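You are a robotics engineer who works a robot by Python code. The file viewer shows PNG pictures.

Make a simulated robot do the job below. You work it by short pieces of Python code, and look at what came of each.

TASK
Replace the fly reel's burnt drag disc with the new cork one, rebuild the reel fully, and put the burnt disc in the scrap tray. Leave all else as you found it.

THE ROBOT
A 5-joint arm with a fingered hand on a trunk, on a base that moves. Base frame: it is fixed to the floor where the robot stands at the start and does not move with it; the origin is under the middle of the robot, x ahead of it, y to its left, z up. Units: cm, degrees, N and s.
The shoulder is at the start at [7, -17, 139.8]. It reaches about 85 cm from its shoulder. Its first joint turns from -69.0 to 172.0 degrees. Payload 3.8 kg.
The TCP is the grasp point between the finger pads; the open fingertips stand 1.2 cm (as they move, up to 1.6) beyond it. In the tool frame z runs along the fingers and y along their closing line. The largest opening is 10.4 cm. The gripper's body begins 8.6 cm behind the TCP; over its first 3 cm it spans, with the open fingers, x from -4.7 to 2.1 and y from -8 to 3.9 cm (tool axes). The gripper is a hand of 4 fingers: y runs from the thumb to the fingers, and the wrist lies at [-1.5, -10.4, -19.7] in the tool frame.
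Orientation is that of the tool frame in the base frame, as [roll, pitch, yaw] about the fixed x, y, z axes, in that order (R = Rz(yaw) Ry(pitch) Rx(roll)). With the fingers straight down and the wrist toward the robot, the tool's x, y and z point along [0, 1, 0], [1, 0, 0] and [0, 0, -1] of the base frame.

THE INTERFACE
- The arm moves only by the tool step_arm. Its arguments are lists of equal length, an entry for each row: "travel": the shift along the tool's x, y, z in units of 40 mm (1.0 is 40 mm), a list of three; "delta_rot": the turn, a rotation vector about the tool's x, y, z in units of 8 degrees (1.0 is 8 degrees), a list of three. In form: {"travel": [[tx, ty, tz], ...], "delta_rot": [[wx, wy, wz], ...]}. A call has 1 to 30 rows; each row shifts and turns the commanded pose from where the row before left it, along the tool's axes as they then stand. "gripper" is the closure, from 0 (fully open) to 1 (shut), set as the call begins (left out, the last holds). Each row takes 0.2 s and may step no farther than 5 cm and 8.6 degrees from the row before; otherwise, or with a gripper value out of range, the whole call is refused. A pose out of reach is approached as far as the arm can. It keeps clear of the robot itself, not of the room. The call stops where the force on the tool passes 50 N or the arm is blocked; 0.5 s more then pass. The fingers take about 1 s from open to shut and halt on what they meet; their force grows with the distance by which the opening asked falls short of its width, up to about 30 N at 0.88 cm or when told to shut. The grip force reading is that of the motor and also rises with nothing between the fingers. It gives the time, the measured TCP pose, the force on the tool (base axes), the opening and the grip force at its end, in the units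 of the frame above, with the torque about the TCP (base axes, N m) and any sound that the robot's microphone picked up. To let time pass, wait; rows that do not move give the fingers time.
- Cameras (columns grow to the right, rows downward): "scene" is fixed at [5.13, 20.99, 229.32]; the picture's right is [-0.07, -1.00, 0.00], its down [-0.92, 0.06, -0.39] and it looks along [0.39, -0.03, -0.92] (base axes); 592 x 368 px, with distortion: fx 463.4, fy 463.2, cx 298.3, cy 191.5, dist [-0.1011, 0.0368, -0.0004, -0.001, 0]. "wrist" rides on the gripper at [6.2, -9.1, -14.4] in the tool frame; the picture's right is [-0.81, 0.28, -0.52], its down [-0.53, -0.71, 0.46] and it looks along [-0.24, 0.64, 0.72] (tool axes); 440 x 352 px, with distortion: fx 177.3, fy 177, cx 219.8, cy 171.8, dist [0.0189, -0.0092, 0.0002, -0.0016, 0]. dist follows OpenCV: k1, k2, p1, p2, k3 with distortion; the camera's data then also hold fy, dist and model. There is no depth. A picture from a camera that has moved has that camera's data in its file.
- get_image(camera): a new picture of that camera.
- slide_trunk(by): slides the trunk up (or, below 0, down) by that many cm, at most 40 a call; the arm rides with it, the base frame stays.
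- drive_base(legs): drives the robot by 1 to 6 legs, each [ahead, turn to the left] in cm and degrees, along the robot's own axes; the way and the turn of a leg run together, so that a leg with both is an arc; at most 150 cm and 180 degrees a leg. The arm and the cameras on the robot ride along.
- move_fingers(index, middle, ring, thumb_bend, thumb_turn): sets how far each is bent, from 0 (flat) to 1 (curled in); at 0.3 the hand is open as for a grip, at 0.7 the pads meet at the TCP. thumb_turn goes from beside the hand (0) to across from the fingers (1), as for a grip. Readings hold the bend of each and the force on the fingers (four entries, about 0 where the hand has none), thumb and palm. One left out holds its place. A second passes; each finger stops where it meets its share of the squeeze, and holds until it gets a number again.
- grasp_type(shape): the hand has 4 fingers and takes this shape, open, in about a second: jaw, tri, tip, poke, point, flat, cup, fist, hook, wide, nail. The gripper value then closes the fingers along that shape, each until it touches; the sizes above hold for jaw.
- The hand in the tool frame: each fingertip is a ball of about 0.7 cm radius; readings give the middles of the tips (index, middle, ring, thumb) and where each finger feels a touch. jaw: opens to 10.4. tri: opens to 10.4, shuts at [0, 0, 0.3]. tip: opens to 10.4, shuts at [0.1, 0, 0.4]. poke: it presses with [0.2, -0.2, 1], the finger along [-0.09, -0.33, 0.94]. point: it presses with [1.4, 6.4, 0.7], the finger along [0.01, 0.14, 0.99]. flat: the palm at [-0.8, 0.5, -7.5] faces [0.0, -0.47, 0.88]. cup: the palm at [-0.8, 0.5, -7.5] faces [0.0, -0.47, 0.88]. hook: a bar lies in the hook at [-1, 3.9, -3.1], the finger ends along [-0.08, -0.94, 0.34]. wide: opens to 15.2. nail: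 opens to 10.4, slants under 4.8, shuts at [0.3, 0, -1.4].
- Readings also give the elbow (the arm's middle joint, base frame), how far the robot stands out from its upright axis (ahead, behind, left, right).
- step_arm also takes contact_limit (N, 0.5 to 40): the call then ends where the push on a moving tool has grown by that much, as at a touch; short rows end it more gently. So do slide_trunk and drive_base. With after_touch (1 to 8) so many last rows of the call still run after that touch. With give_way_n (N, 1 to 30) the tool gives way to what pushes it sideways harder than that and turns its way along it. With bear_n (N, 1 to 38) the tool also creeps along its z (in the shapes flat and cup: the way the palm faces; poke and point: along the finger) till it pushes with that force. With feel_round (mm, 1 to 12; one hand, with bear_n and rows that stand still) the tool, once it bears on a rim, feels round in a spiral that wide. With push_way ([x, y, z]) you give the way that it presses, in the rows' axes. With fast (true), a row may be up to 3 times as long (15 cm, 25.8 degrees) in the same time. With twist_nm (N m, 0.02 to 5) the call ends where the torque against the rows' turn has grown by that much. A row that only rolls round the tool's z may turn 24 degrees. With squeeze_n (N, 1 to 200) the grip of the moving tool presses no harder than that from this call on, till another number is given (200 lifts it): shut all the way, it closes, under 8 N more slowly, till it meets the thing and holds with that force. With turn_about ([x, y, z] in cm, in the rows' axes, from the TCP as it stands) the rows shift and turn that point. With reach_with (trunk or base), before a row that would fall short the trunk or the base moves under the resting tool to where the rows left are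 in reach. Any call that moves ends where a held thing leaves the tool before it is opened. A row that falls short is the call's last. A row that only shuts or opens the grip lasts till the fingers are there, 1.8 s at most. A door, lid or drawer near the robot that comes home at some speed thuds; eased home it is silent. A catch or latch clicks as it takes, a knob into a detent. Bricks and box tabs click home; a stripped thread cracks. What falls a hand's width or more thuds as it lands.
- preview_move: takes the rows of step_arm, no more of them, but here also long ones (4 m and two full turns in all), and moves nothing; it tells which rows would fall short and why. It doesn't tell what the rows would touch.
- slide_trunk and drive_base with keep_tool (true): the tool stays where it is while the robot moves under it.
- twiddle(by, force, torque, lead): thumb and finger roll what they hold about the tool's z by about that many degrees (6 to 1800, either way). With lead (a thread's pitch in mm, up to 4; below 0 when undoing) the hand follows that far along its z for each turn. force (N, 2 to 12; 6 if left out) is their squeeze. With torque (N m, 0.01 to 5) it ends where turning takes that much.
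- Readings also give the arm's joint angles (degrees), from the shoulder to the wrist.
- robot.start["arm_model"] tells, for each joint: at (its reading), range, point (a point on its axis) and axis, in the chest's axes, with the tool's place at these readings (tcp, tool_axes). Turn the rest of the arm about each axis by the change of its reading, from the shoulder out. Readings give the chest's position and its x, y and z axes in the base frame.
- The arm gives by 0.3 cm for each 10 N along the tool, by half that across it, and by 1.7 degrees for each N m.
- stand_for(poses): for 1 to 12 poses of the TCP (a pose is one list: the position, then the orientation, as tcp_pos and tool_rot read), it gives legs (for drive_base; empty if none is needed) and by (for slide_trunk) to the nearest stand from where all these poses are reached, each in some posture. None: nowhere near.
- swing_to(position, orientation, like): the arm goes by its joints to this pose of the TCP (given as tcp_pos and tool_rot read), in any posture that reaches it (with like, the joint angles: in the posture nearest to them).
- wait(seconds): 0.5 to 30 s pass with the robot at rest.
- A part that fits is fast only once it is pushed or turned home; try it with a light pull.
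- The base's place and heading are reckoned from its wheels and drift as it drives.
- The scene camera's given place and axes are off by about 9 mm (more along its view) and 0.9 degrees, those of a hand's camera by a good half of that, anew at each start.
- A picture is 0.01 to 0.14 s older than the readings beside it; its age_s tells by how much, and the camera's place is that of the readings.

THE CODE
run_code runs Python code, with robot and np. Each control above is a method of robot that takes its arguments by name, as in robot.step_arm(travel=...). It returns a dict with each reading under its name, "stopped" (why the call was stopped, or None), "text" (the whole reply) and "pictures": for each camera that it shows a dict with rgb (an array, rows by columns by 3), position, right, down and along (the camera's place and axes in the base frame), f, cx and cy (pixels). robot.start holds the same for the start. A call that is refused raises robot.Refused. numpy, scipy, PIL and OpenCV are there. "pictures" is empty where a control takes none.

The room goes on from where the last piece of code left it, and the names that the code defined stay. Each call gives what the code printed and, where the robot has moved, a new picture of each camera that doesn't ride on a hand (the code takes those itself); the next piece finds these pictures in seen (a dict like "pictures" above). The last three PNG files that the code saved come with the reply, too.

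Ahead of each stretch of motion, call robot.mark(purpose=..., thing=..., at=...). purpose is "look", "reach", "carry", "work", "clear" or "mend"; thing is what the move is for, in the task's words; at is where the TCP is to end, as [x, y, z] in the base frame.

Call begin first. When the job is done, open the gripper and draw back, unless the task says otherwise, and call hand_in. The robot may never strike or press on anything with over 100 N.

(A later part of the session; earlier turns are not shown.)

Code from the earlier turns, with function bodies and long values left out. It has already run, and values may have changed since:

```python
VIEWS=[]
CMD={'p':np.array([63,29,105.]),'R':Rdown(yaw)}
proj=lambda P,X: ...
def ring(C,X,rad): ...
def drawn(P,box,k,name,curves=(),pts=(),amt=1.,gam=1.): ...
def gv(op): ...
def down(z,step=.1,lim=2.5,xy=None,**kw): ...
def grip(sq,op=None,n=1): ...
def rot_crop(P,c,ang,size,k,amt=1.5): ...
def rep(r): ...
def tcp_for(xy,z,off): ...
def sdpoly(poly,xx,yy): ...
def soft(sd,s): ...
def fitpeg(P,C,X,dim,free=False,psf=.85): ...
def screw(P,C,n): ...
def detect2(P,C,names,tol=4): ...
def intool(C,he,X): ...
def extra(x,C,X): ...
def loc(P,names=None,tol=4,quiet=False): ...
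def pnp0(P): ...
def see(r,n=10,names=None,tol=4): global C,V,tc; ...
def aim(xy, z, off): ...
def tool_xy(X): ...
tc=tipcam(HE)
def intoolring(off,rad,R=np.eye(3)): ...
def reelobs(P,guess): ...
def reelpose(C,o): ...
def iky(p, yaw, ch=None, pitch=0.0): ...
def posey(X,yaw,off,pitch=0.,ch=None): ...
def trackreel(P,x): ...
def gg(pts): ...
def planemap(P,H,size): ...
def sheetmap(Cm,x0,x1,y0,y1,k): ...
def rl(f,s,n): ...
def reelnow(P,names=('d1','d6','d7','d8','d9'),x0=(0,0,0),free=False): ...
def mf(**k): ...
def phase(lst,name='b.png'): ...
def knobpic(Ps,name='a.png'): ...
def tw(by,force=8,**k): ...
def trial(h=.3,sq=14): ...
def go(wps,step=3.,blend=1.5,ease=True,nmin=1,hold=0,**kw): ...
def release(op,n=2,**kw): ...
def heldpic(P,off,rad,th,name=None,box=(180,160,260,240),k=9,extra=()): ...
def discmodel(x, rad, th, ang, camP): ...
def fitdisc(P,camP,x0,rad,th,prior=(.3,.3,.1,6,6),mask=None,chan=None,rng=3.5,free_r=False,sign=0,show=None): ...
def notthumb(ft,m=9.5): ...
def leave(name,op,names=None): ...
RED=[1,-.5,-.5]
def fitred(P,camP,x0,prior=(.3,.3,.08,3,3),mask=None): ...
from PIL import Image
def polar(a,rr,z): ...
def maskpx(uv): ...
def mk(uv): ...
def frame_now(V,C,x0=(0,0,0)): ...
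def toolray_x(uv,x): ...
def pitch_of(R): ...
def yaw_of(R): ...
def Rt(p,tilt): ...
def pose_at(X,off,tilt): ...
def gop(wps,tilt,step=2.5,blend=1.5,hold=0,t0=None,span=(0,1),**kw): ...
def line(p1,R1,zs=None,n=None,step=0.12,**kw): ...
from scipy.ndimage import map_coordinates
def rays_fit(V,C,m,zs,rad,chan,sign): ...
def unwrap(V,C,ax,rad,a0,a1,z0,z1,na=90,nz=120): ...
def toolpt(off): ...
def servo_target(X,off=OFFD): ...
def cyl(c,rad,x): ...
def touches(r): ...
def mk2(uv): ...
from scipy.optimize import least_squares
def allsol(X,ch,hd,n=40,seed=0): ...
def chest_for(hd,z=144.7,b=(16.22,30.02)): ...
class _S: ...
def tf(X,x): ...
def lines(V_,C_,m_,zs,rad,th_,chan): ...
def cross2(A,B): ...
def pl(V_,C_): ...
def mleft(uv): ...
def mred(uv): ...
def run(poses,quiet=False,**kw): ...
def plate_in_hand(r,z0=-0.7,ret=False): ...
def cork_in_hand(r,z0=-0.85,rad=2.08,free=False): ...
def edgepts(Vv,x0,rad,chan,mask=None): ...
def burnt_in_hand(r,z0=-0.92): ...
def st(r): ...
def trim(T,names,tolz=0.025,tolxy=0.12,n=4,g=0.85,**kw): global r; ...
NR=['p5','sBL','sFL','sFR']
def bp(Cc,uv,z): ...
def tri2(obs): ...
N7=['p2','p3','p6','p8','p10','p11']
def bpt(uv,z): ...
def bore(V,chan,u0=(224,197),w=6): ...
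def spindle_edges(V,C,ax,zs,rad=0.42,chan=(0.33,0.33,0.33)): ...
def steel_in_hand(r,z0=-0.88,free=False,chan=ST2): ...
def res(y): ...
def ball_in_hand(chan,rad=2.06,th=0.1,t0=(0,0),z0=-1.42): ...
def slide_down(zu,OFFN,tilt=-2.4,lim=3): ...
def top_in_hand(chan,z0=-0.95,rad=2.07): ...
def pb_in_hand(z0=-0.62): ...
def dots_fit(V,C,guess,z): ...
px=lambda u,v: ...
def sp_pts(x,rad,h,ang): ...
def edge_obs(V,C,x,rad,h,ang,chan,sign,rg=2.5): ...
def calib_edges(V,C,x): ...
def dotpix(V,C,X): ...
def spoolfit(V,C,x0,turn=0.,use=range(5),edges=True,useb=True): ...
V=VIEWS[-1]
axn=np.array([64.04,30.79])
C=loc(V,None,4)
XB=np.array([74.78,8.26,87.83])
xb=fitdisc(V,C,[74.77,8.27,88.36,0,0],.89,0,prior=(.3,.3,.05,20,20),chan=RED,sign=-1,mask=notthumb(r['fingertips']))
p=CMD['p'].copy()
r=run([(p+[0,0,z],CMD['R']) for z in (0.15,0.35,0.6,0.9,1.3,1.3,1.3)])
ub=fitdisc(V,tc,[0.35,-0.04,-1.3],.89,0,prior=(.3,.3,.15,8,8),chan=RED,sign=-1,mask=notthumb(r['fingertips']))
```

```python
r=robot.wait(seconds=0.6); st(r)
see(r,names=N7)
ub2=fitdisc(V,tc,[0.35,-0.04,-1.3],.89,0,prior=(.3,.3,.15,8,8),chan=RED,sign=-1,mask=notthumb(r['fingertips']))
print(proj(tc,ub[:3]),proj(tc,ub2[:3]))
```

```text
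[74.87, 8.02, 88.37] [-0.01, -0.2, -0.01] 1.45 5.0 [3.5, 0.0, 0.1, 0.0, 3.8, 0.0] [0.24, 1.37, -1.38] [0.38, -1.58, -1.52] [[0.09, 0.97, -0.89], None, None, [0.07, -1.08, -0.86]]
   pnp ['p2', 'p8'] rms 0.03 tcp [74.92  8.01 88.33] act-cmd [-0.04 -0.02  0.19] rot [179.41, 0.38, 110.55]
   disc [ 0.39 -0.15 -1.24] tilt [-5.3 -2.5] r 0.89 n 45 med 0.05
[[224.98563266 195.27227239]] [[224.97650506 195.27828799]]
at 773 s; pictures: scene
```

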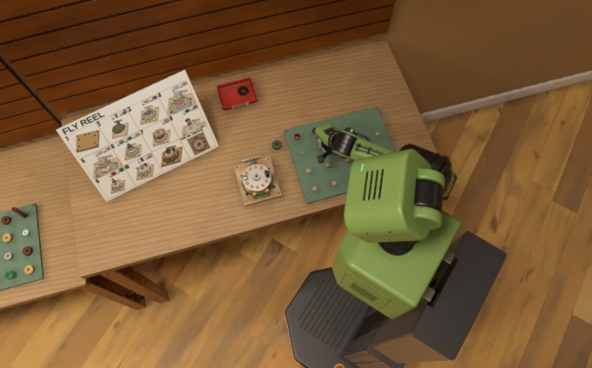

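```python
uvb=proj(tc,ub2[:3])[0]
for z in (-1.05,-1.1,-1.15,-1.2): print(z,bpt(uvb,z).round(2))
topb=bpt(uvb,-1.14); OFFB=topb+np.array([-0.025,0.03,0.52]); print(OFFB)
pH,RH=pose_at([axn[0],axn[1],94.75],OFFB,-2.4); print(pH.round(2),yaw_of(RH))
p=CMD['p'].copy()
r=gop([p+[-0.3,0.6,2.5],[71,16,95.6],[65.5,27.5,96.2],pH+[0,0,0.9],pH],-2.4,step=1.7,blend=1.2,hold=2); st(r)
see(r,names=NR); print(C['tp'].round(2))
ub=fitdisc(V,tc,topb,.89,0,prior=(.3,.3,.01,8,8),chan=RED,sign=-1,mask=notthumb(r['fingertips']))
print('under',toolpt(OFFB).round(2))
Gd=[proj(C,[64.02+3.6*np.cos(np.radians(a)),30.76+3.6*np.sin(np.radians(a)),91.21])[0] for a in (62.5,122.5,152.5,182.5)]
c,a=dots_fit(V,C,Gd,91.25)
drawn(V,(160,150,280,270),8,'w.png',curves=[fitdisc.curve,ring(C,[*axn,92.05],1.2),ring(C,[*axn,92.05],.42),ring(C,[*axn,94.0],.3)]);
```

```text
-1.05 [ 0.31 -0.02 -1.05]
-1.1 [ 0.33 -0.05 -1.1 ]
-1.15 [ 0.35 -0.09 -1.15]
-1.2 [ 0.38 -0.12 -1.2 ]
[ 0.32502461 -0.04990407 -0.62      ]
[64.3  30.64 94.12] 139.99652486468955
t 777.7 stop  | tcp [63.96 30.2  94.17] [179.7, -2.1, 140.9] cmd [64.3  30.64 94.12] 140.0 | F [-0.8, 0.0, 0.0] | open 1.44 gf 4.6 ff [3.5, 0.0, 0.0, 0.0, 3.7, 0.1] ch 144.76
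    {'mean force': [0.12, 0.38, -0.11], 'touch': [[0.14, 0.87, -0.91], None, None, [-0.03, -0.95, -0.81]]}
[63.96, 30.2, 94.17] [0.12, 0.38, -0.11] 1.44 4.6 [3.5, 0.0, 0.0, 0.0, 3.7, 0.1] [0.24, 1.37, -1.38] [0.38, -1.58, -1.52] [[0.14, 0.87, -0.91], None, None, [-0.03, -0.95, -0.81]]
   pnp ['p5', 'sFL', 'sFR'] rms 0.02 tcp [64.05 30.32 94.22] act-cmd [-0.25 -0.32  0.1 ] rot [179.67, -2.11, 140.98]
[64.05 30.32 94.22]
   disc [ 0.42 -0.2  -1.14] tilt [-5.3 -7.4] r 0.89 n 47 med 0.07
under [63.78 30.47 94.85]
centre [63.98 30.75  3.59] res 0.01 angles [ 62. 122. 152. 182.]
at 778 s; pictures: scene, w.png
```

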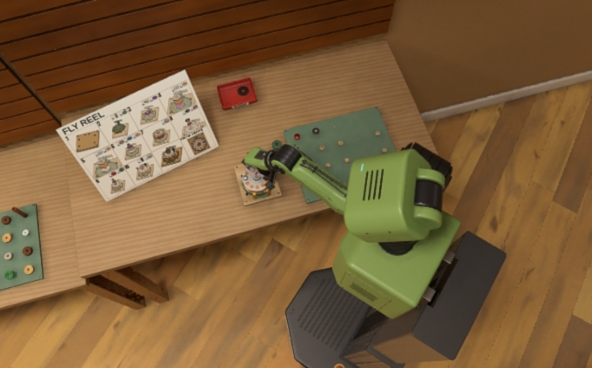

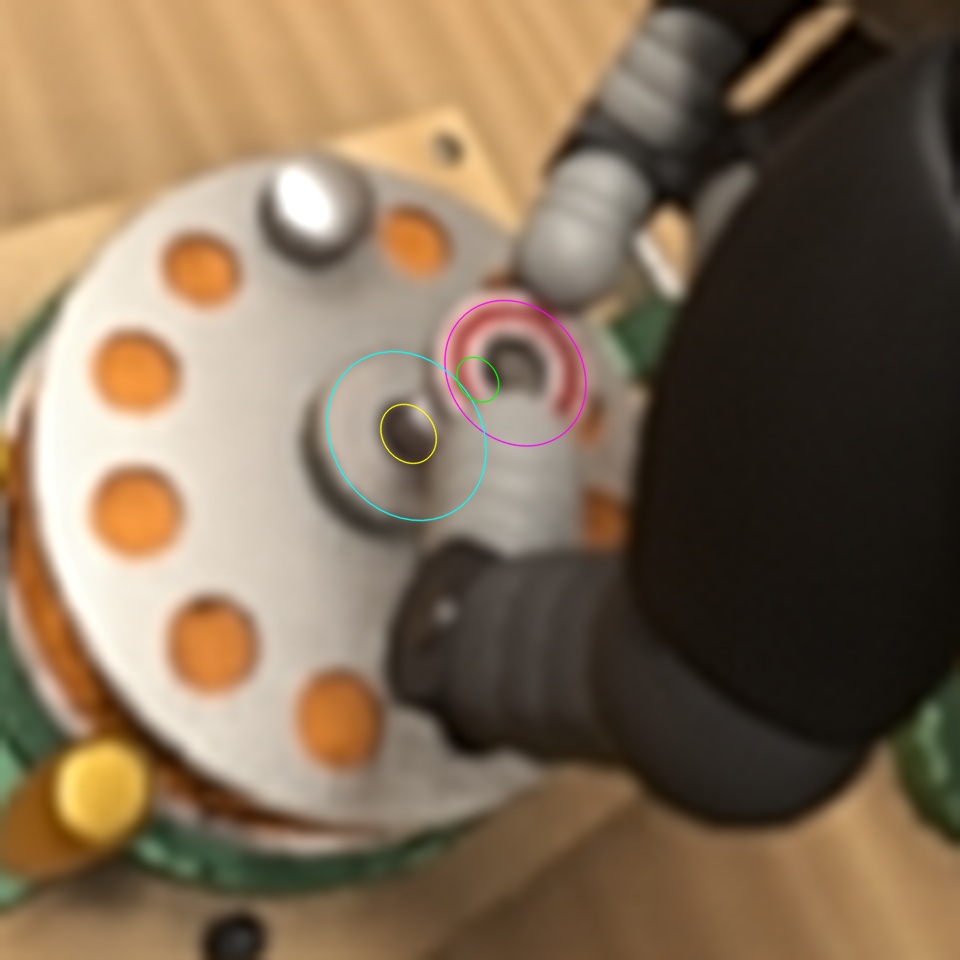

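```python
cv0=proj(tc,discmodel(ub2,.89,0,np.linspace(0,6.283,90),tc)[0]); cb0=proj(tc,discmodel(ub2,.42,0,np.linspace(0,6.283,90),tc)[0])
ims=[drawn(Vv,(205,175,245,215),12,None,curves=[cv0,cb0]) for Vv in VIEWS[-2:]]
Image.fromarray(np.hstack(ims)).save('w.png')
for Vv in VIEWS[-2:]:
    u=fitdisc(Vv,tc,topb,.44,0,prior=(.3,.3,.01,1,1),chan=[.33,.33,.33],sign=1,mask=notthumb(r['fingertips']),free_r=True,rng=2.)
    u=fitdisc(Vv,tc,topb,.58,0,prior=(.3,.3,.01,1,1),chan=RED,sign=1,mask=notthumb(r['fingertips']),free_r=True,rng=2.)
    u=fitdisc(Vv,tc,topb,.89,0,prior=(.3,.3,.01,1,1),chan=RED,sign=-1,mask=notthumb(r['fingertips']),free_r=True,rng=2.)
```

```text
disc [ 0.42 -0.13 -1.14] tilt [-0.1 -0. ] r 0.38 n 55 med 0.06
   disc [ 0.35 -0.08 -1.14] tilt [-0.2 -0.1] r 0.55 n 56 med 0.05
   disc [ 0.34 -0.09 -1.14] tilt [-5.8 -0.3] r 0.91 n 44 med 0.07
   disc [ 0.43 -0.21 -1.14] tilt [-0.1 -0.1] r 0.45 n 50 med 0.06
   disc [ 0.4  -0.22 -1.14] tilt [-0.3 -0.2] r 0.60 n 51 med 0.09
   disc [ 0.45 -0.12 -1.14] tilt [ -0.3 -16.9] r 0.85 n 51 med 0.07
at 778 s; pictures: w.png
```

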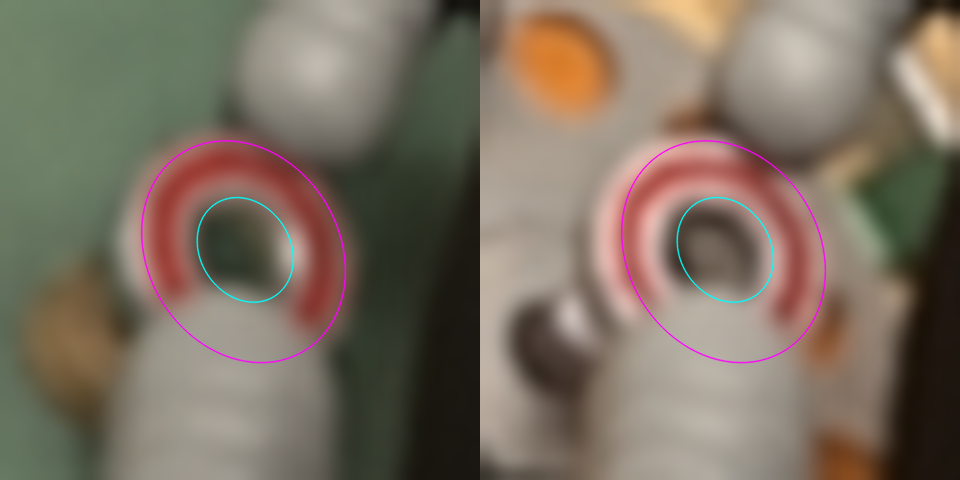

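```python
def ridgefit(V,camP,x0,rad,prior,mask=None,free_r=False):
    g=V['rgbf']@np.array([1,-.5,-.5]); ang=np.radians(np.arange(0,360,5.)); x=np.r_[x0,np.zeros(5-len(x0))].astype(float); xp=x.copy(); rr=rad
    for rg in (2.5,2.,2.):
        Q,d=discmodel(x,rr,0,ang,camP); uv=proj(camP,Q); t=proj(camP,discmodel(x,rr,0,ang+.01,camP)[0])-uv
        nn=np.c_[t[:,1],-t[:,0]]; nn/=np.linalg.norm(nn,axis=1)[:,None]
        s=np.arange(-rg,rg+.01,.1); S_=uv[:,None]+s[None,:,None]*nn[:,None]
        pr=map_coordinates(g,[S_[...,1],S_[...,0]],order=3); pk=pr.max(1); w=np.clip(pr-0.6*pk[:,None],0,None); sm=(w*s).sum(1)/(w.sum(1)+1e-9)
        ok=pk>0.55*np.percentile(pk,80)
        if mask is not None: ok&=mask(uv)
        E=uv+sm[:,None]*nn
        def res(y):
            u=proj(camP,discmodel(y[:5],y[5],0,ang,camP)[0]); return np.r_[((u-E)*nn).sum(1)[ok]/.25,(y[:5]-xp)/np.array(prior),(y[5]-rad)/(.3 if free_r else .002)]
        o=least_squares(res,np.r_[x,rr],loss='soft_l1'); x,rr=o.x[:5],o.x[5]
    print('   ridge',x[:3].round(2),'tilt',x[3:].round(1),'r %.3f'%rr,'n',ok.sum(),'med %.2f'%np.median(np.abs(o.fun[:ok.sum()]*.25)))
    ridgefit.r=rr; ridgefit.curve=proj(camP,discmodel(x,rr,0,np.linspace(0,6.283,90),camP)[0]); return x
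for Vv in VIEWS[-14:]:
    print(Vv['r']['time'],Vv['r']['opening'],end='')
    m=notthumb(Vv['r']['fingertips'])
    if Vv['r']['time']<771 and Vv['r']['time']>758:
        Cc=Vv['C']; x0=Cc['tR'].T@(np.array([74.75,8.26,88.37])-Cc['tp'])
    else: x0=[0.37,-0.12,-1.1]
    ridgefit(Vv,tc,x0,.73,(.3,.3,.01,20,20),mask=m,free_r=True)
```

```text
753.1 1.84   ridge [ 0.35 -0.1  -1.1 ] tilt [-4.6 -4.8] r 0.746 n 57 med 0.09
754.5 3.11   ridge [ 0.34 -0.08 -1.1 ] tilt [  4.7 -14.1] r 0.774 n 72 med 0.07
759.0 3.07   ridge [ 0.36 -0.12  1.05] tilt [4.4 2.3] r 0.704 n 51 med 0.04
760.4 3.07   ridge [ 0.18  0.03 -0.79] tilt [0.4 0.4] r 0.683 n 72 med 0.05
761.0 3.07   ridge [ 0.26  0.05 -1.06] tilt [ 1.2 -0.3] r 0.678 n 72 med 0.06
762.7 1.52   ridge [ 0.32 -0.12 -1.08] tilt [ 1.4 -3.3] r 0.667 n 44 med 0.02
764.4 1.52   ridge [ 0.24 -0.19 -0.43] tilt [-12.2   7.7] r 0.798 n 31 med 0.01
765.4 2.92   ridge [ 0.22 -0.16 -0.4 ] tilt [-14.9   2.8] r 0.723 n 57 med 0.04
766.6 2.92   ridge [ 0.31 -0.26 -1.4 ] tilt [-16.8  -2.9] r 0.707 n 72 med 0.02
768.0 2.22   ridge [ 0.32 -0.05 -1.38] tilt [ 2.  -0.6] r 0.680 n 61 med 0.07
769.7 1.49   ridge [ 0.37 -0.02 -1.33] tilt [ 3.2 -3.8] r 0.673 n 51 med 0.04
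772.0 1.45   ridge [ 0.34 -0.05 -1.1 ] tilt [-4.3 -3.4] r 0.704 n 42 med 0.01
772.6 1.45   ridge [ 0.34 -0.05 -1.1 ] tilt [-4.4 -3.2] r 0.705 n 42 med 0.01
777.7 1.44   ridge [ 0.41 -0.14 -1.1 ] tilt [-5.5 -9.8] r 0.715 n 45 med 0.02
at 778 s; pictures: none, as the robot has not moved
```

```python
axn=np.array([64.02,30.78])
OFFB=np.array([0.28,-0.015,-0.49])
tg=servo_target([axn[0],axn[1],94.4],OFFB); R1=Rt(tg,-8)
tg=tg+(CMD['R']-R1)@OFFB; p=CMD['p'].copy(); print((tg-p).round(2))
ps=[(np.r_[p[:2]+(tg[:2]-p[:2])*min(1,1.4*u),p[2]+(tg[2]-p[2])*u],Rt(tg,-2.4-5.6*min(1,1.4*u))) for u in (0.2,0.4,0.6,0.8,1,1,1)]
r=run(ps); st(r)
see(r,n=16,names=NR); print(C['tp'].round(2),'under',toolpt(OFFB).round(2))
ub=ridgefit(V,tc,[0.365,-0.065,-1.0],.71,(.3,.3,.01,20,20),mask=notthumb(r['fingertips']),free_r=True)
Gd=[proj(C,[64.02+3.6*np.cos(np.radians(a)),30.76+3.6*np.sin(np.radians(a)),91.21])[0] for a in (62.5,122.5,152.5,182.5,212.5)]
c,a=dots_fit(V,C,Gd,91.25)
drawn(V,(195,170,255,230),15,'w.png',curves=[ridgefit.curve,ring(C,[*axn,92.05],1.2),ring(C,[*axn,92.05],.42),ring(C,[*axn,94.0],.3)]);
```

```text
[ 0.13  0.32 -0.34]
t 779.8 stop  | tcp [63.98 30.77 93.86] [179.7, -7.8, 133.0] cmd [64.43 30.96 93.78] 132.0 | F [0.0, 0.0, 0.0] | open 1.44 gf 4.6 ff [3.6, 0.0, 0.1, 0.0, 3.6, 0.0] ch 144.76
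    {'mean force': [-0.01, -0.2, -0.21], 'touch': [[0.15, 0.88, -0.83], None, None, [-0.02, -0.97, -0.79]]}
[63.98, 30.77, 93.86] [-0.01, -0.2, -0.21] 1.44 4.6 [3.6, 0.0, 0.1, 0.0, 3.6, 0.0] [0.24, 1.37, -1.38] [0.38, -1.58, -1.52] [[0.15, 0.88, -0.83], None, None, [-0.02, -0.97, -0.79]]
   pnp ['p5', 'sBL', 'sFL', 'sFR'] rms 0.06 tcp [64.16 30.76 93.99] act-cmd [-0.27 -0.19  0.22] rot [179.59, -7.82, 133.08]
[64.16 30.76 93.99] under [64.   30.9  94.52]
   ridge [ 0.34 -0.11 -1.  ] tilt [-3.4 -6.4] r 0.758 n 44 med 0.05
centre [64.01 30.72  3.62] res 0.0 angles [ 63. 122. 152. 181. 211.]
at 780 s; pictures: scene, w.png
```

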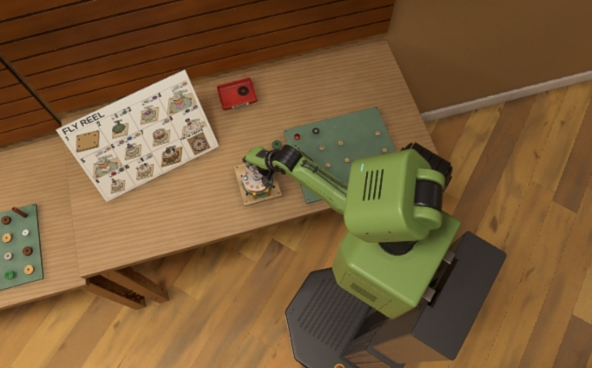

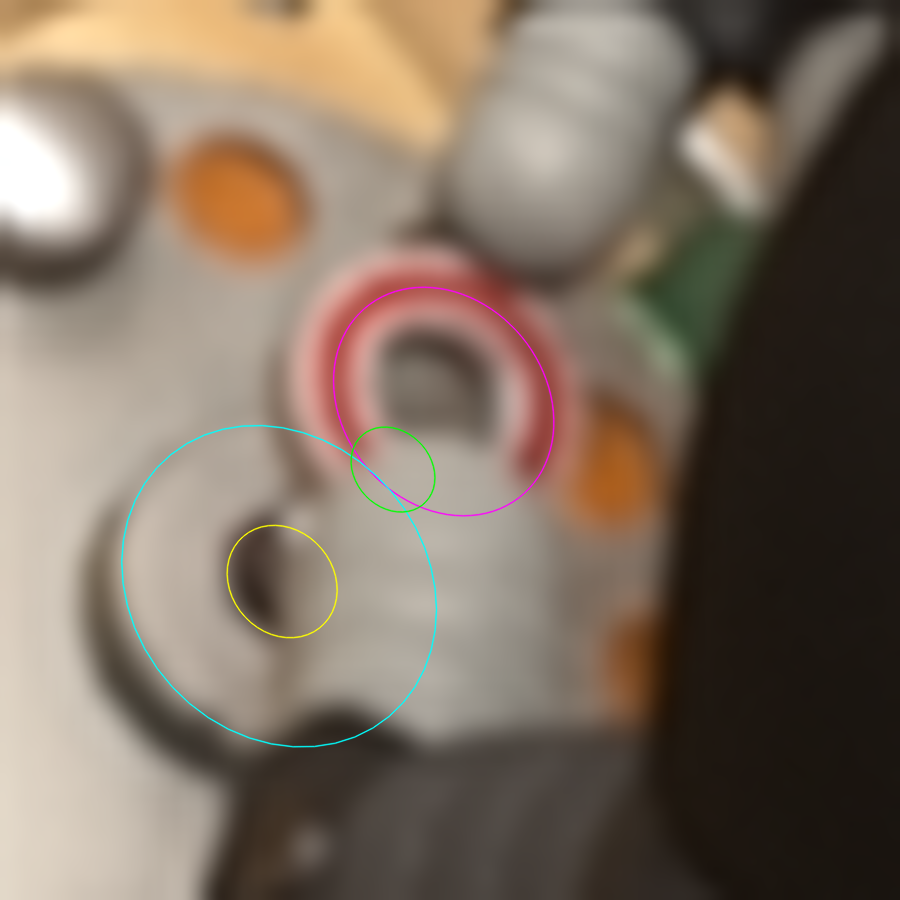

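```python
OFFB=np.array([0.28,-0.08,-0.49]); axn=np.array([64.01,30.75])
tg=servo_target([axn[0],axn[1],94.5],OFFB); p=CMD['p'].copy(); print((tg-p).round(2))
q=np.r_[tg[:2],p[2]]
r=run([(q+[0,0,-z],CMD['R']) for z in (0,0.05,0.15,0.3,0.45,0.6,0.75,0.9,0.9)],contact_limit=2.5); st(r)
see(r,n=16,names=NR); print(C['tp'].round(2),'under',toolpt(OFFB).round(2))
ub=ridgefit(V,tc,[0.365,-0.065,-1.0],.71,(.3,.3,.01,20,20),mask=notthumb(r['fingertips']),free_r=True)
drawn(V,(195,170,255,230),15,'w.png',curves=[ridgefit.curve,ring(C,[*axn,92.05],1.2),ring(C,[*axn,92.05],.42),ring(C,[*axn,94.0],.3)]);
```

```text
[ 0.06 -0.11 -0.02]
t 781.8 stop  | tcp [64.05 30.79 93.15] [179.7, -7.8, 133.0] cmd [64.49 30.85 92.88] 132.0 | F [0.3, 0.7, -0.3] | open 1.44 gf 4.5 ff [3.5, 0.0, 0.0, 0.0, 3.6, 0.0] ch 144.76
    {'touch': [[0.1, 0.93, -0.9], None, None, [0.03, -1.06, -0.86]]}
[64.05, 30.79, 93.15] [0.3, 0.7, -0.3] 1.44 4.5 [3.5, 0.0, 0.0, 0.0, 3.6, 0.0] [0.24, 1.37, -1.38] [0.38, -1.58, -1.52] [[0.1, 0.93, -0.9], None, None, [0.03, -1.06, -0.86]]
   pnp ['p5', 'sFL', 'sFR'] rms 0.03 tcp [64.16 30.74 93.09] act-cmd [-0.33 -0.11  0.21] rot [179.63, -7.87, 133.07]
[64.16 30.74 93.09] under [63.95 30.83 93.61]
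   ridge [ 0.37 -0.06 -1.  ] tilt [ -3.5 -14. ] r 0.716 n 46 med 0.04
at 782 s; pictures: scene, w.png
```

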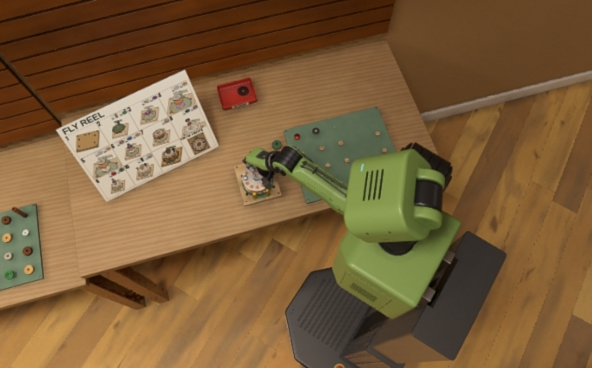

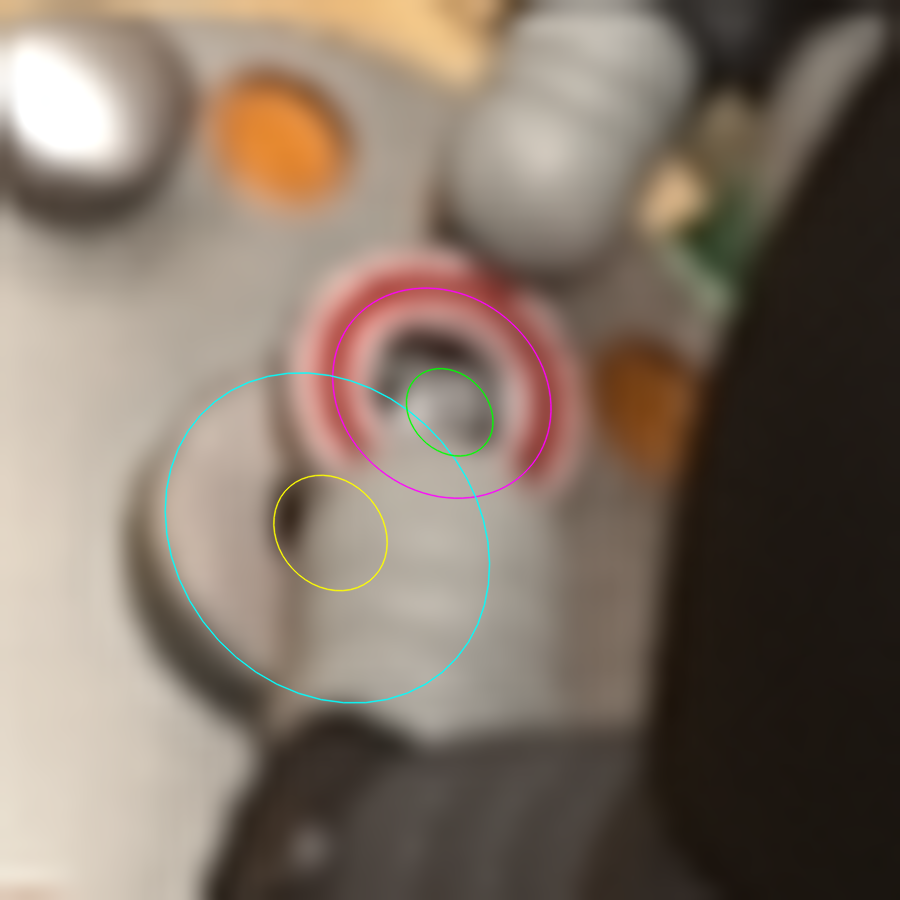

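```python
q=CMD['p']+[0.04,-0.05,0]
r=run([(q+[0,0,-z],CMD['R']) for z in (0.15,0.3,0.45,0.58,0.7,0.82,0.95,1.1,1.25,1.4,1.48,1.48)],contact_limit=2.5); st(r)
see(r,n=16,names=NR); print(C['tp'].round(2),'under',toolpt(OFFB).round(2))
ub=ridgefit(V,tc,[0.365,-0.065,-1.0],.71,(.3,.3,.01,20,20),mask=notthumb(r['fingertips']),free_r=True)
drawn(V,(195,170,255,230),15,'w.png',curves=[ridgefit.curve,ring(C,[*axn,92.05],1.2),ring(C,[*axn,92.6],.72),ring(C,[*axn,94.0],.3)]);
```

```text
t 784.2 stop stopped in row 10: the force on the tool changed by as much as was ask | tcp [64.08 30.69 92.16] [179.6, -7.8, 132.9] cmd [64.53 30.8  92.16] 132.0 | F [0.2, 0.3, -0.1] | open 1.44 gf 4.8 ff [3.8, 0.0, 0.0, 0.0, 4.0, 0.1] ch 144.76
    {'touch': [[-0.02, 0.92, -0.93], None, None, [0.05, -1.01, -0.79]]}
[64.08, 30.69, 92.16] [0.2, 0.3, -0.1] 1.44 4.8 [3.8, 0.0, 0.0, 0.0, 4.0, 0.1] [0.24, 1.37, -1.38] [0.38, -1.58, -1.52] [[-0.02, 0.92, -0.93], None, None, [0.05, -1.01, -0.79]]
   pnp ['p5', 'sFL', 'sFR'] rms 0.02 tcp [64.16 30.71 92.12] act-cmd [-0.37 -0.09 -0.04] rot [179.68, -7.79, 133.03]
[64.16 30.71 92.12] under [63.95 30.81 92.65]
   ridge [ 0.4  -0.08 -1.  ] tilt [ -1.2 -27.2] r 0.718 n 35 med 0.02
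at 784 s; pictures: scene, w.png
```

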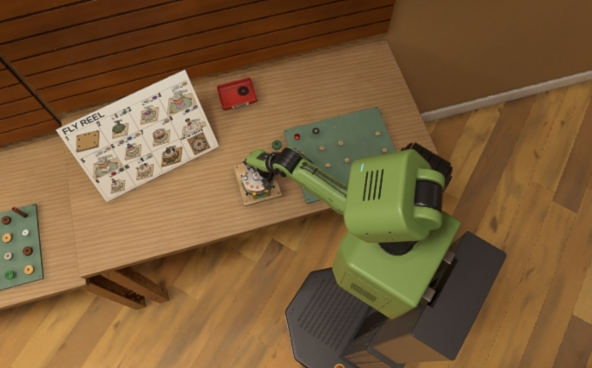

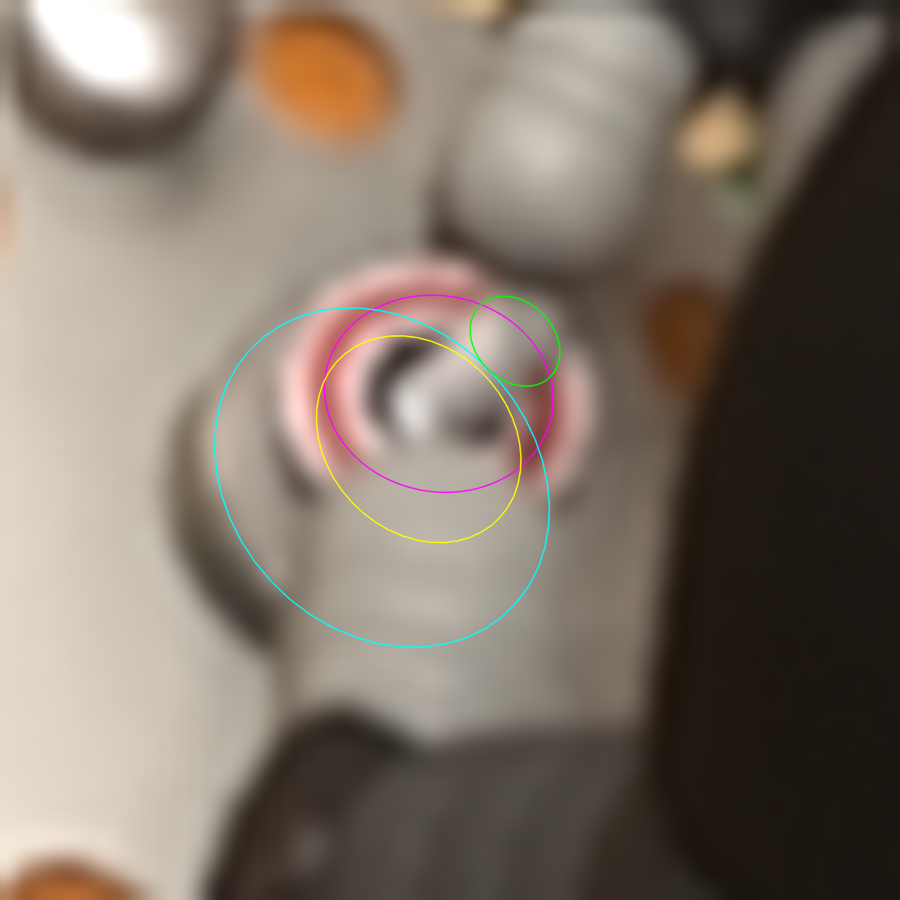

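```python
q=CMD['p']-0.15*CMD['R'][:,0]*[1,1,0]
r=run([(q+[0,0,-z],CMD['R']) for z in (-0.06,-0.06,0.04,0.14,0.24,0.34,0.44,0.54,0.54)],contact_limit=2.5); st(r)
see(r,n=16,names=NR); print(C['tp'].round(2),'under',toolpt(OFFB).round(2))
ub=ridgefit(V,tc,[0.365,-0.065,-1.0,0,-15],.71,(.3,.3,.01,20,20),mask=notthumb(r['fingertips']),free_r=True)
drawn(V,(195,170,255,230),15,'w.png',curves=[ridgefit.curve,ring(C,[*axn,92.05],1.2),ring(C,[*axn,92.6],.72),ring(C,[*axn,94.0],.3)]);
```

```text
t 786.7 stop stopped in row 9: the force on the tool changed by as much as was aske | tcp [64.19 30.51 91.62] [179.6, -7.7, 132.9] cmd [64.63 30.69 91.62] 132.0 | F [1.5, 0.1, 0.0] | open 1.49 gf 5.2 ff [4.0, 0.0, 0.0, 0.1, 3.6, 0.0] ch 144.76
    {'touch': [[-0.03, 0.95, -0.86], None, None, [0.01, -0.96, -0.82]]}
[64.19, 30.51, 91.62] [1.5, 0.1, 0.0] 1.49 5.2 [4.0, 0.0, 0.0, 0.1, 3.6, 0.0] [0.24, 1.37, -1.38] [0.27, -1.56, -1.53] [[-0.03, 0.95, -0.86], None, None, [0.01, -0.96, -0.82]]
   pnp ['p5', 'sFL', 'sFR'] rms 0.04 tcp [64.17 30.54 91.53] act-cmd [-0.46 -0.14 -0.09] rot [179.72, -7.77, 132.99]
[64.17 30.54 91.53] under [63.96 30.64 92.05]
   ridge [ 0.34  0.04 -1.  ] tilt [ -2.7 -13.3] r 0.694 n 32 med 0.04
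at 787 s; pictures: scene, w.png
```

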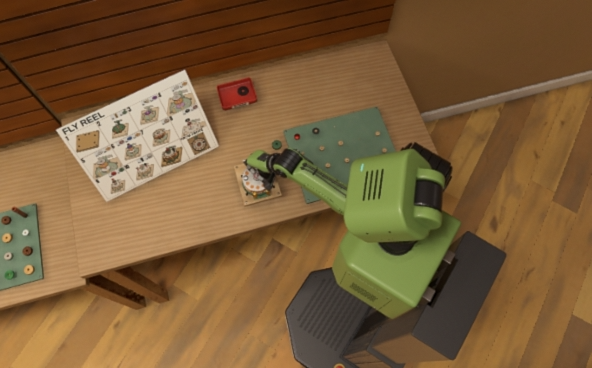

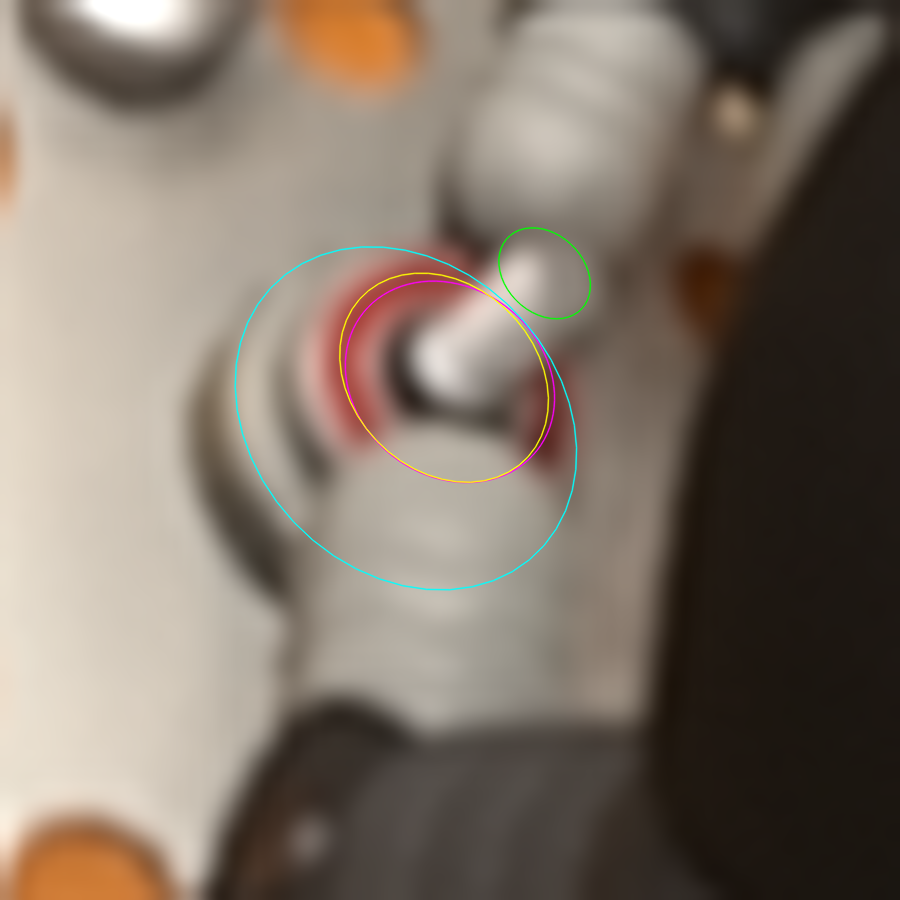

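```python
robot.mark(purpose='clear',thing='upper bearing',at=[64.2,30.5,95.5])
r=release(3.4,n=3); st(r)
see(r,n=16,names=NR); print(C['tp'].round(2))
ub=ridgefit(V,C,[*axn,92.58,0,0],.69,(.3,.3,.01,20,20),mask=notthumb(r['fingertips']),free_r=True)
Gd=[proj(C,[64.02+3.6*np.cos(np.radians(a)),30.76+3.6*np.sin(np.radians(a)),91.21])[0] for a in (62.5,122.5,152.5,182.5,212.5)]
c,a=dots_fit(V,C,Gd,91.25)
im1=drawn(V,(195,170,255,230),8,None,curves=[ridgefit.curve])
Vo=VIEWS[58]; im2=drawn(Vo,(185,180,245,240),8,None)
Image.fromarray(np.hstack([im1,im2])).save('w.png')
Co=loc(Vo,None,4); ridgefit(Vo,Co,[63.94,30.68,92.58,0,0],.69,(.3,.3,.01,20,20),mask=notthumb(Vo['r']['fingertips']),free_r=True)
Gd=[proj(Co,[63.94+3.6*np.cos(np.radians(a)),30.68+3.6*np.sin(np.radians(a)),91.21])[0] for a in (42,72,132,162,192)]
c,a=dots_fit(Vo,Co,Gd,91.25)
```

```text
[64.18, 30.5, 91.61] [0.06, 0.08, 0.21] 3.37 0.0 [0.0, 0.0, 0.0, 0.0, 0.1, 0.0] [0.16, 2.43, -1.43] [0.23, -2.43, -1.56] None
   pnp ['p5', 'sFL', 'sFR'] rms 0.03 tcp [64.16 30.54 91.52] act-cmd [-0.47 -0.15 -0.1 ] rot [179.69, -7.75, 133.0]
[64.16 30.54 91.52]
   ridge [64.01 30.69 92.58] tilt [-1.1 -2. ] r 0.700 n 57 med 0.04
centre [63.96 30.69  3.59] res 0.01 angles [ 62. 122. 152. 182. 212.]
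   pnp ['p3', 'p5', 'ps'] rms 0.11 tcp [64.08 30.42 95.11] act-cmd [-0.54 -0.27  3.49] rot [-179.92, -0.11, 111.86]
   ridge [63.99 30.68 92.58] tilt [-0.4 -3.6] r 0.694 n 59 med 0.03
centre [63.9  30.65  3.63] res 0.01 angles [ 50.  80. 139. 169. 199.]
at 788 s; pictures: scene, w.png
```

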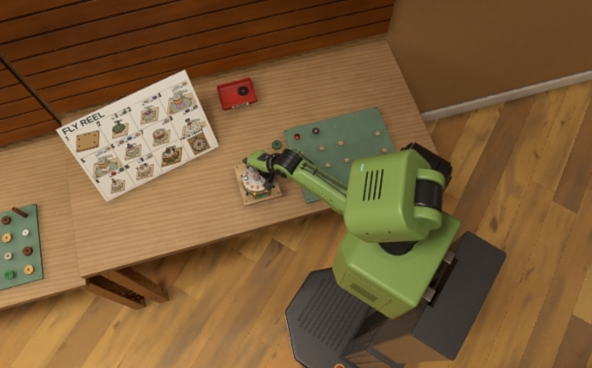

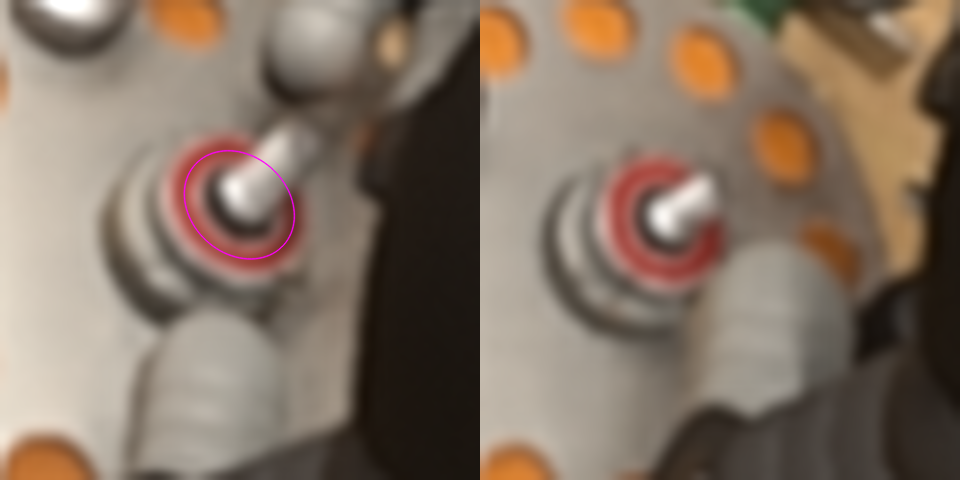

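```python
axn=np.array([63.97,30.70])
robot.mark(purpose='reach',thing='washer',at=[81.4,9.5,86.85])
OFFW=np.array([0.27,-0.04,-0.98])
pW,RW=pose_at([81.4,9.73,89.8],OFFW,0); print(pW.round(2),yaw_of(RW))
p=CMD['p'].copy()
r=gop([p+[0,0,1.8],p+[0.05,0,4.2],[69,24,96.0],[80.0,11.5,92.0],pW+[0.15,0.1,0]],0,step=2.2,blend=1.4,hold=2,span=(0.2,0.9)); st(r)
see(r,names=None); print(C['tp'].round(2))
ims=[drawn(V,(185,165,265,245),6,None,curves=[ring(C,[81.4,9.73,88.18],1.25)])]+[drawn(VIEWS[i],(185,165,265,245),6,None) for i in (53,54,57)]
Image.fromarray(np.vstack([np.hstack(ims[:2]),np.hstack(ims[2:])])).save('w.png')
```

```text
[81.48  9.47 88.82] 99.27589319069186
t 792.8 stop  | tcp [81.5   9.69 88.75] [179.9, -0.2, 100.3] cmd [81.63  9.57 88.82] 99.2 | F [0.4, 0.2, -0.3] | open 3.37 gf 0.0 ff [0.0, 0.1, 0.0, 0.0, 0.0, 0.1] ch 144.76
    {'mean force': [0.0, 0.29, -0.09]}
[81.5, 9.69, 88.75] [0.0, 0.29, -0.09] 3.37 0.0 [0.0, 0.1, 0.0, 0.0, 0.0, 0.1] [0.16, 2.43, -1.43] [0.23, -2.43, -1.56] None
   pnp ['p3', 'p5', 'ps'] rms 0.04 tcp [81.44  9.62 88.62] act-cmd [-0.2   0.05 -0.2 ] rot [179.79, -0.1, 100.35]
[81.44  9.62 88.62]
at 793 s; pictures: scene, w.png
```

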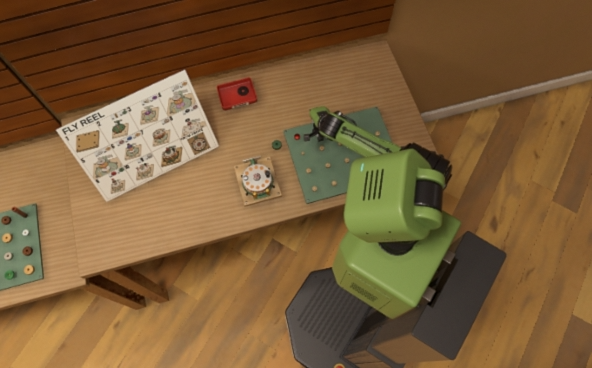

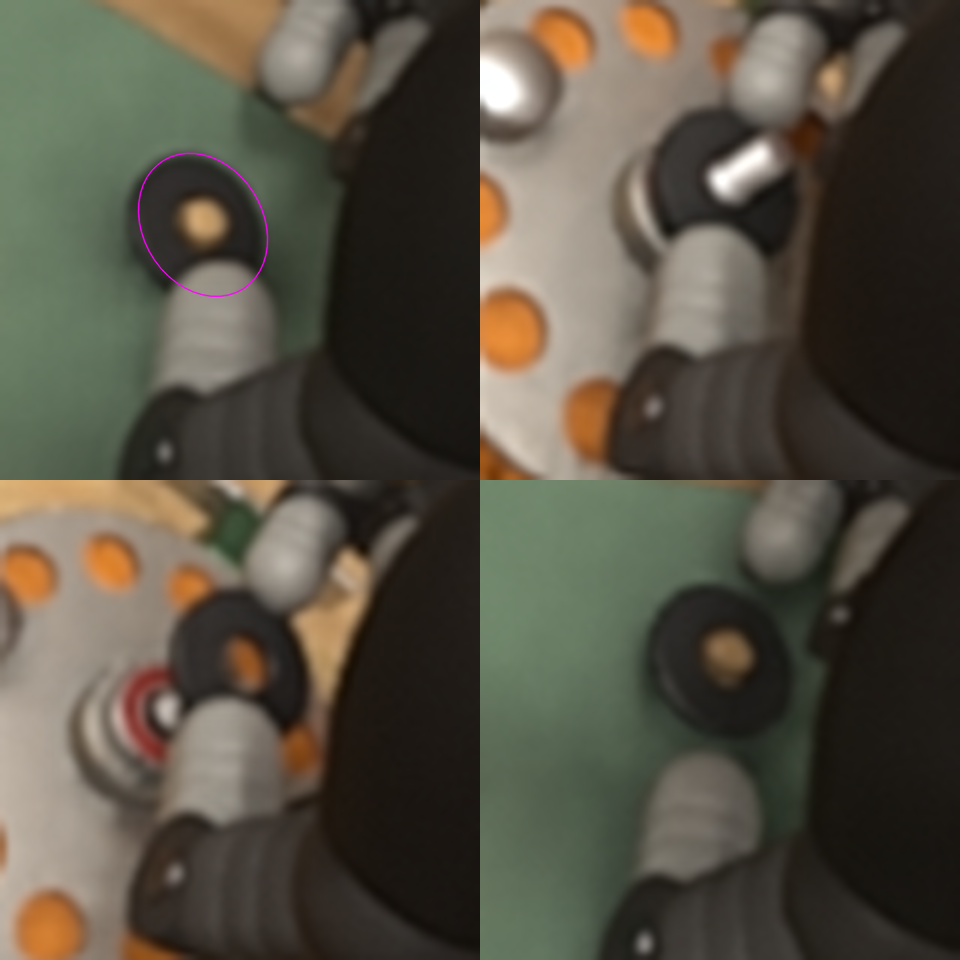

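```python
xw=fitdisc(V,C,[81.4,9.73,87.83],1.25,0.35,prior=(.3,.3,.005,.2,.2),chan=[.2,.6,.2],sign=1,mask=notthumb(r['fingertips']),free_r=True); RW_=fitdisc.r
XW=np.array([(81.4+xw[0])/2,(9.73+xw[1])/2,87.83])
OFFW=np.array([0.22,-0.06,-0.95])
tg=servo_target(XW,OFFW)-[0,0,0.15]; p=CMD['p'].copy(); print((tg-p).round(2))
ps=[(np.r_[p[:2]+(tg[:2]-p[:2])*min(1,1.8*u),p[2]+(tg[2]-p[2])*u],Rt(tg,0)) for u in (0.3,0.6,0.85,1,1,1)]
r=run(ps,contact_limit=3); st(r)
see(r,names=['p3','p5','ps']); print(C['tp'].round(2),tool_xy(XW))
xw=fitdisc(V,C,[81.4,9.73,87.83],1.25,0.35,prior=(.3,.3,.005,.2,.2),chan=[.2,.6,.2],sign=1,mask=notthumb(r['fingertips']),free_r=True); print(tool_xy(xw[:3]))
drawn(V,(190,165,260,235),13,'w.png',curves=[fitdisc.curve]);
```

```text
disc [81.33  9.78 87.83] tilt [-0.  0.] r 1.24 n 65 med 0.07
[ 0.03 -0.07 -1.89]
t 794.2 stop  | tcp [81.45  9.76 86.89] [179.8, -0.2, 102.5] cmd [81.67  9.5  86.93] 101.2 | F [0.6, -0.3, 0.8] | open 3.37 gf 0.1 ff [0.1, 0.0, 0.0, 0.0, 0.0, 0.1] ch 144.76
    {'mean force': [0.0, 0.28, -0.16]}
[81.45, 9.76, 86.89] [0.0, 0.28, -0.16] 3.37 0.1 [0.1, 0.0, 0.0, 0.0, 0.0, 0.1] [0.16, 2.43, -1.43] [0.23, -2.43, -1.56] None
   pnp ['p3', 'p5', 'ps'] rms 0.02 tcp [81.37  9.59 86.87] act-cmd [-0.29  0.09 -0.06] rot [179.69, -0.24, 102.46]
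[81.37  9.59 86.87] [ 0.17  0.03 -0.95]
   disc [81.33  9.77 87.83] tilt [ 0. -0.] r 1.24 n 44 med 0.14
[ 0.19 -0.   -0.95]
at 794 s; pictures: scene, w.png
```

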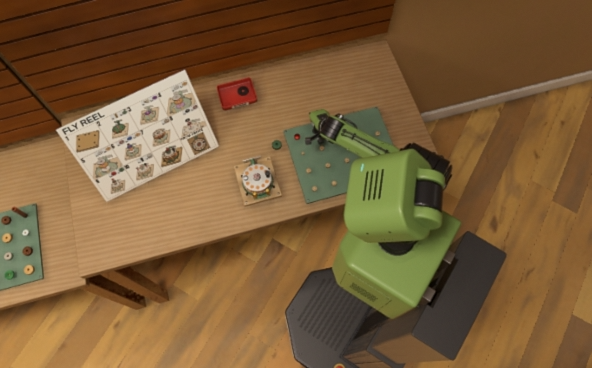

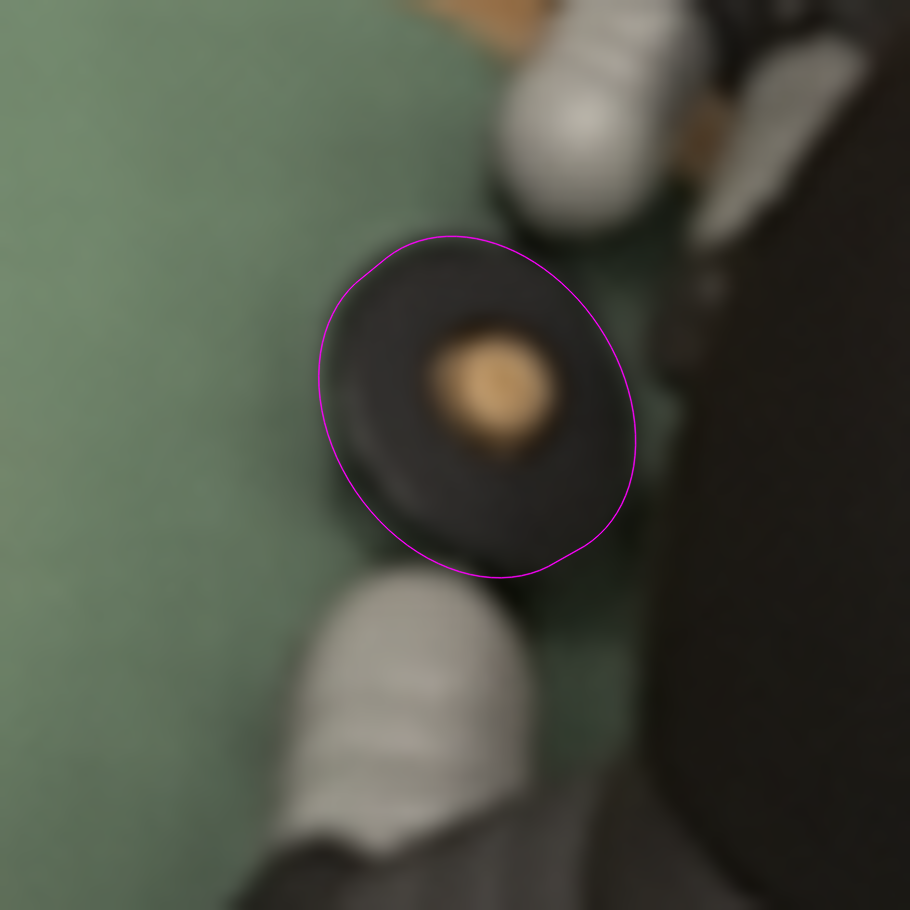

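```python
r=run([(CMD['p'],CMD['R'])]*5,gripper=gv(1.75),squeeze_n=5.5); st(r)
if min(r['finger forces'][0],r['finger forces'][4])>2:
    robot.mark(purpose='carry',thing='washer',at=[64.2,30.6,91.8])
    p=CMD['p'].copy()
    r=run([(p+[0,0,z],CMD['R']) for z in (0.15,0.35,0.6,0.9,1.3,1.3,1.3)]); st(r)
see(r,names=['p3','p5','ps']); print(C['tp'].round(2))
uw=fitdisc(V,tc,[0.2,-0.03,-0.85],1.24,0.35,prior=(.3,.3,.15,8,8),chan=[.2,.6,.2],sign=1,mask=notthumb(r['fingertips']))
drawn(V,(190,165,260,235),13,'w.png',curves=[fitdisc.curve],gam=.7);
```

```text
t 796.1 stop  | tcp [81.5  9.8 86.9] [179.8, -0.2, 102.5] cmd [81.67  9.5  86.93] 101.2 | F [2.0, 0.9, 1.3] | open 2.22 gf 5.3 ff [4.5, 0.1, 0.1, 0.0, 2.1, 0.0] ch 144.76
    {'mean force': [1.21, 0.44, 0.58], 'touch': [[0.07, 1.33, -1.28], None, None, [-0.03, -1.39, -1.33]]}
[81.5, 9.8, 86.9] [1.21, 0.44, 0.58] 2.22 5.3 [4.5, 0.1, 0.1, 0.0, 2.1, 0.0] [0.16, 1.78, -1.34] [0.15, -1.95, -1.61] [[0.07, 1.33, -1.28], None, None, [-0.03, -1.39, -1.33]]
t 797.9 stop  | tcp [81.48  9.69 88.07] [179.6, 0.2, 102.1] cmd [81.67  9.5  88.23] 101.2 | F [0.0, -0.1, -0.8] | open 1.98 gf 4.9 ff [6.2, 0.1, 0.0, 0.0, 7.1, 0.0] ch 144.76
    {'mean force': [-0.28, -0.15, -0.05], 'touch': [[0.0, 1.18, -1.05], None, None, [0.1, -1.38, -0.93]]}
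[81.48, 9.69, 88.07] [-0.28, -0.15, -0.05] 1.98 4.9 [6.2, 0.1, 0.0, 0.0, 7.1, 0.0] [0.29, 1.7, -1.44] [0.28, -1.84, -1.54] [[0.0, 1.18, -1.05], None, None, [0.1, -1.38, -0.93]]
   pnp ['p3', 'p5', 'ps'] rms 0.09 tcp [81.47  9.68 88.16] act-cmd [-0.2   0.18 -0.08] rot [179.59, 0.2, 102.11]
[81.47  9.68 88.16]
   disc [ 0.1  -0.21 -0.91] tilt [-1.1  4.4] r 1.24 n 38 med 0.09
at 798 s; pictures: scene, w.png
```

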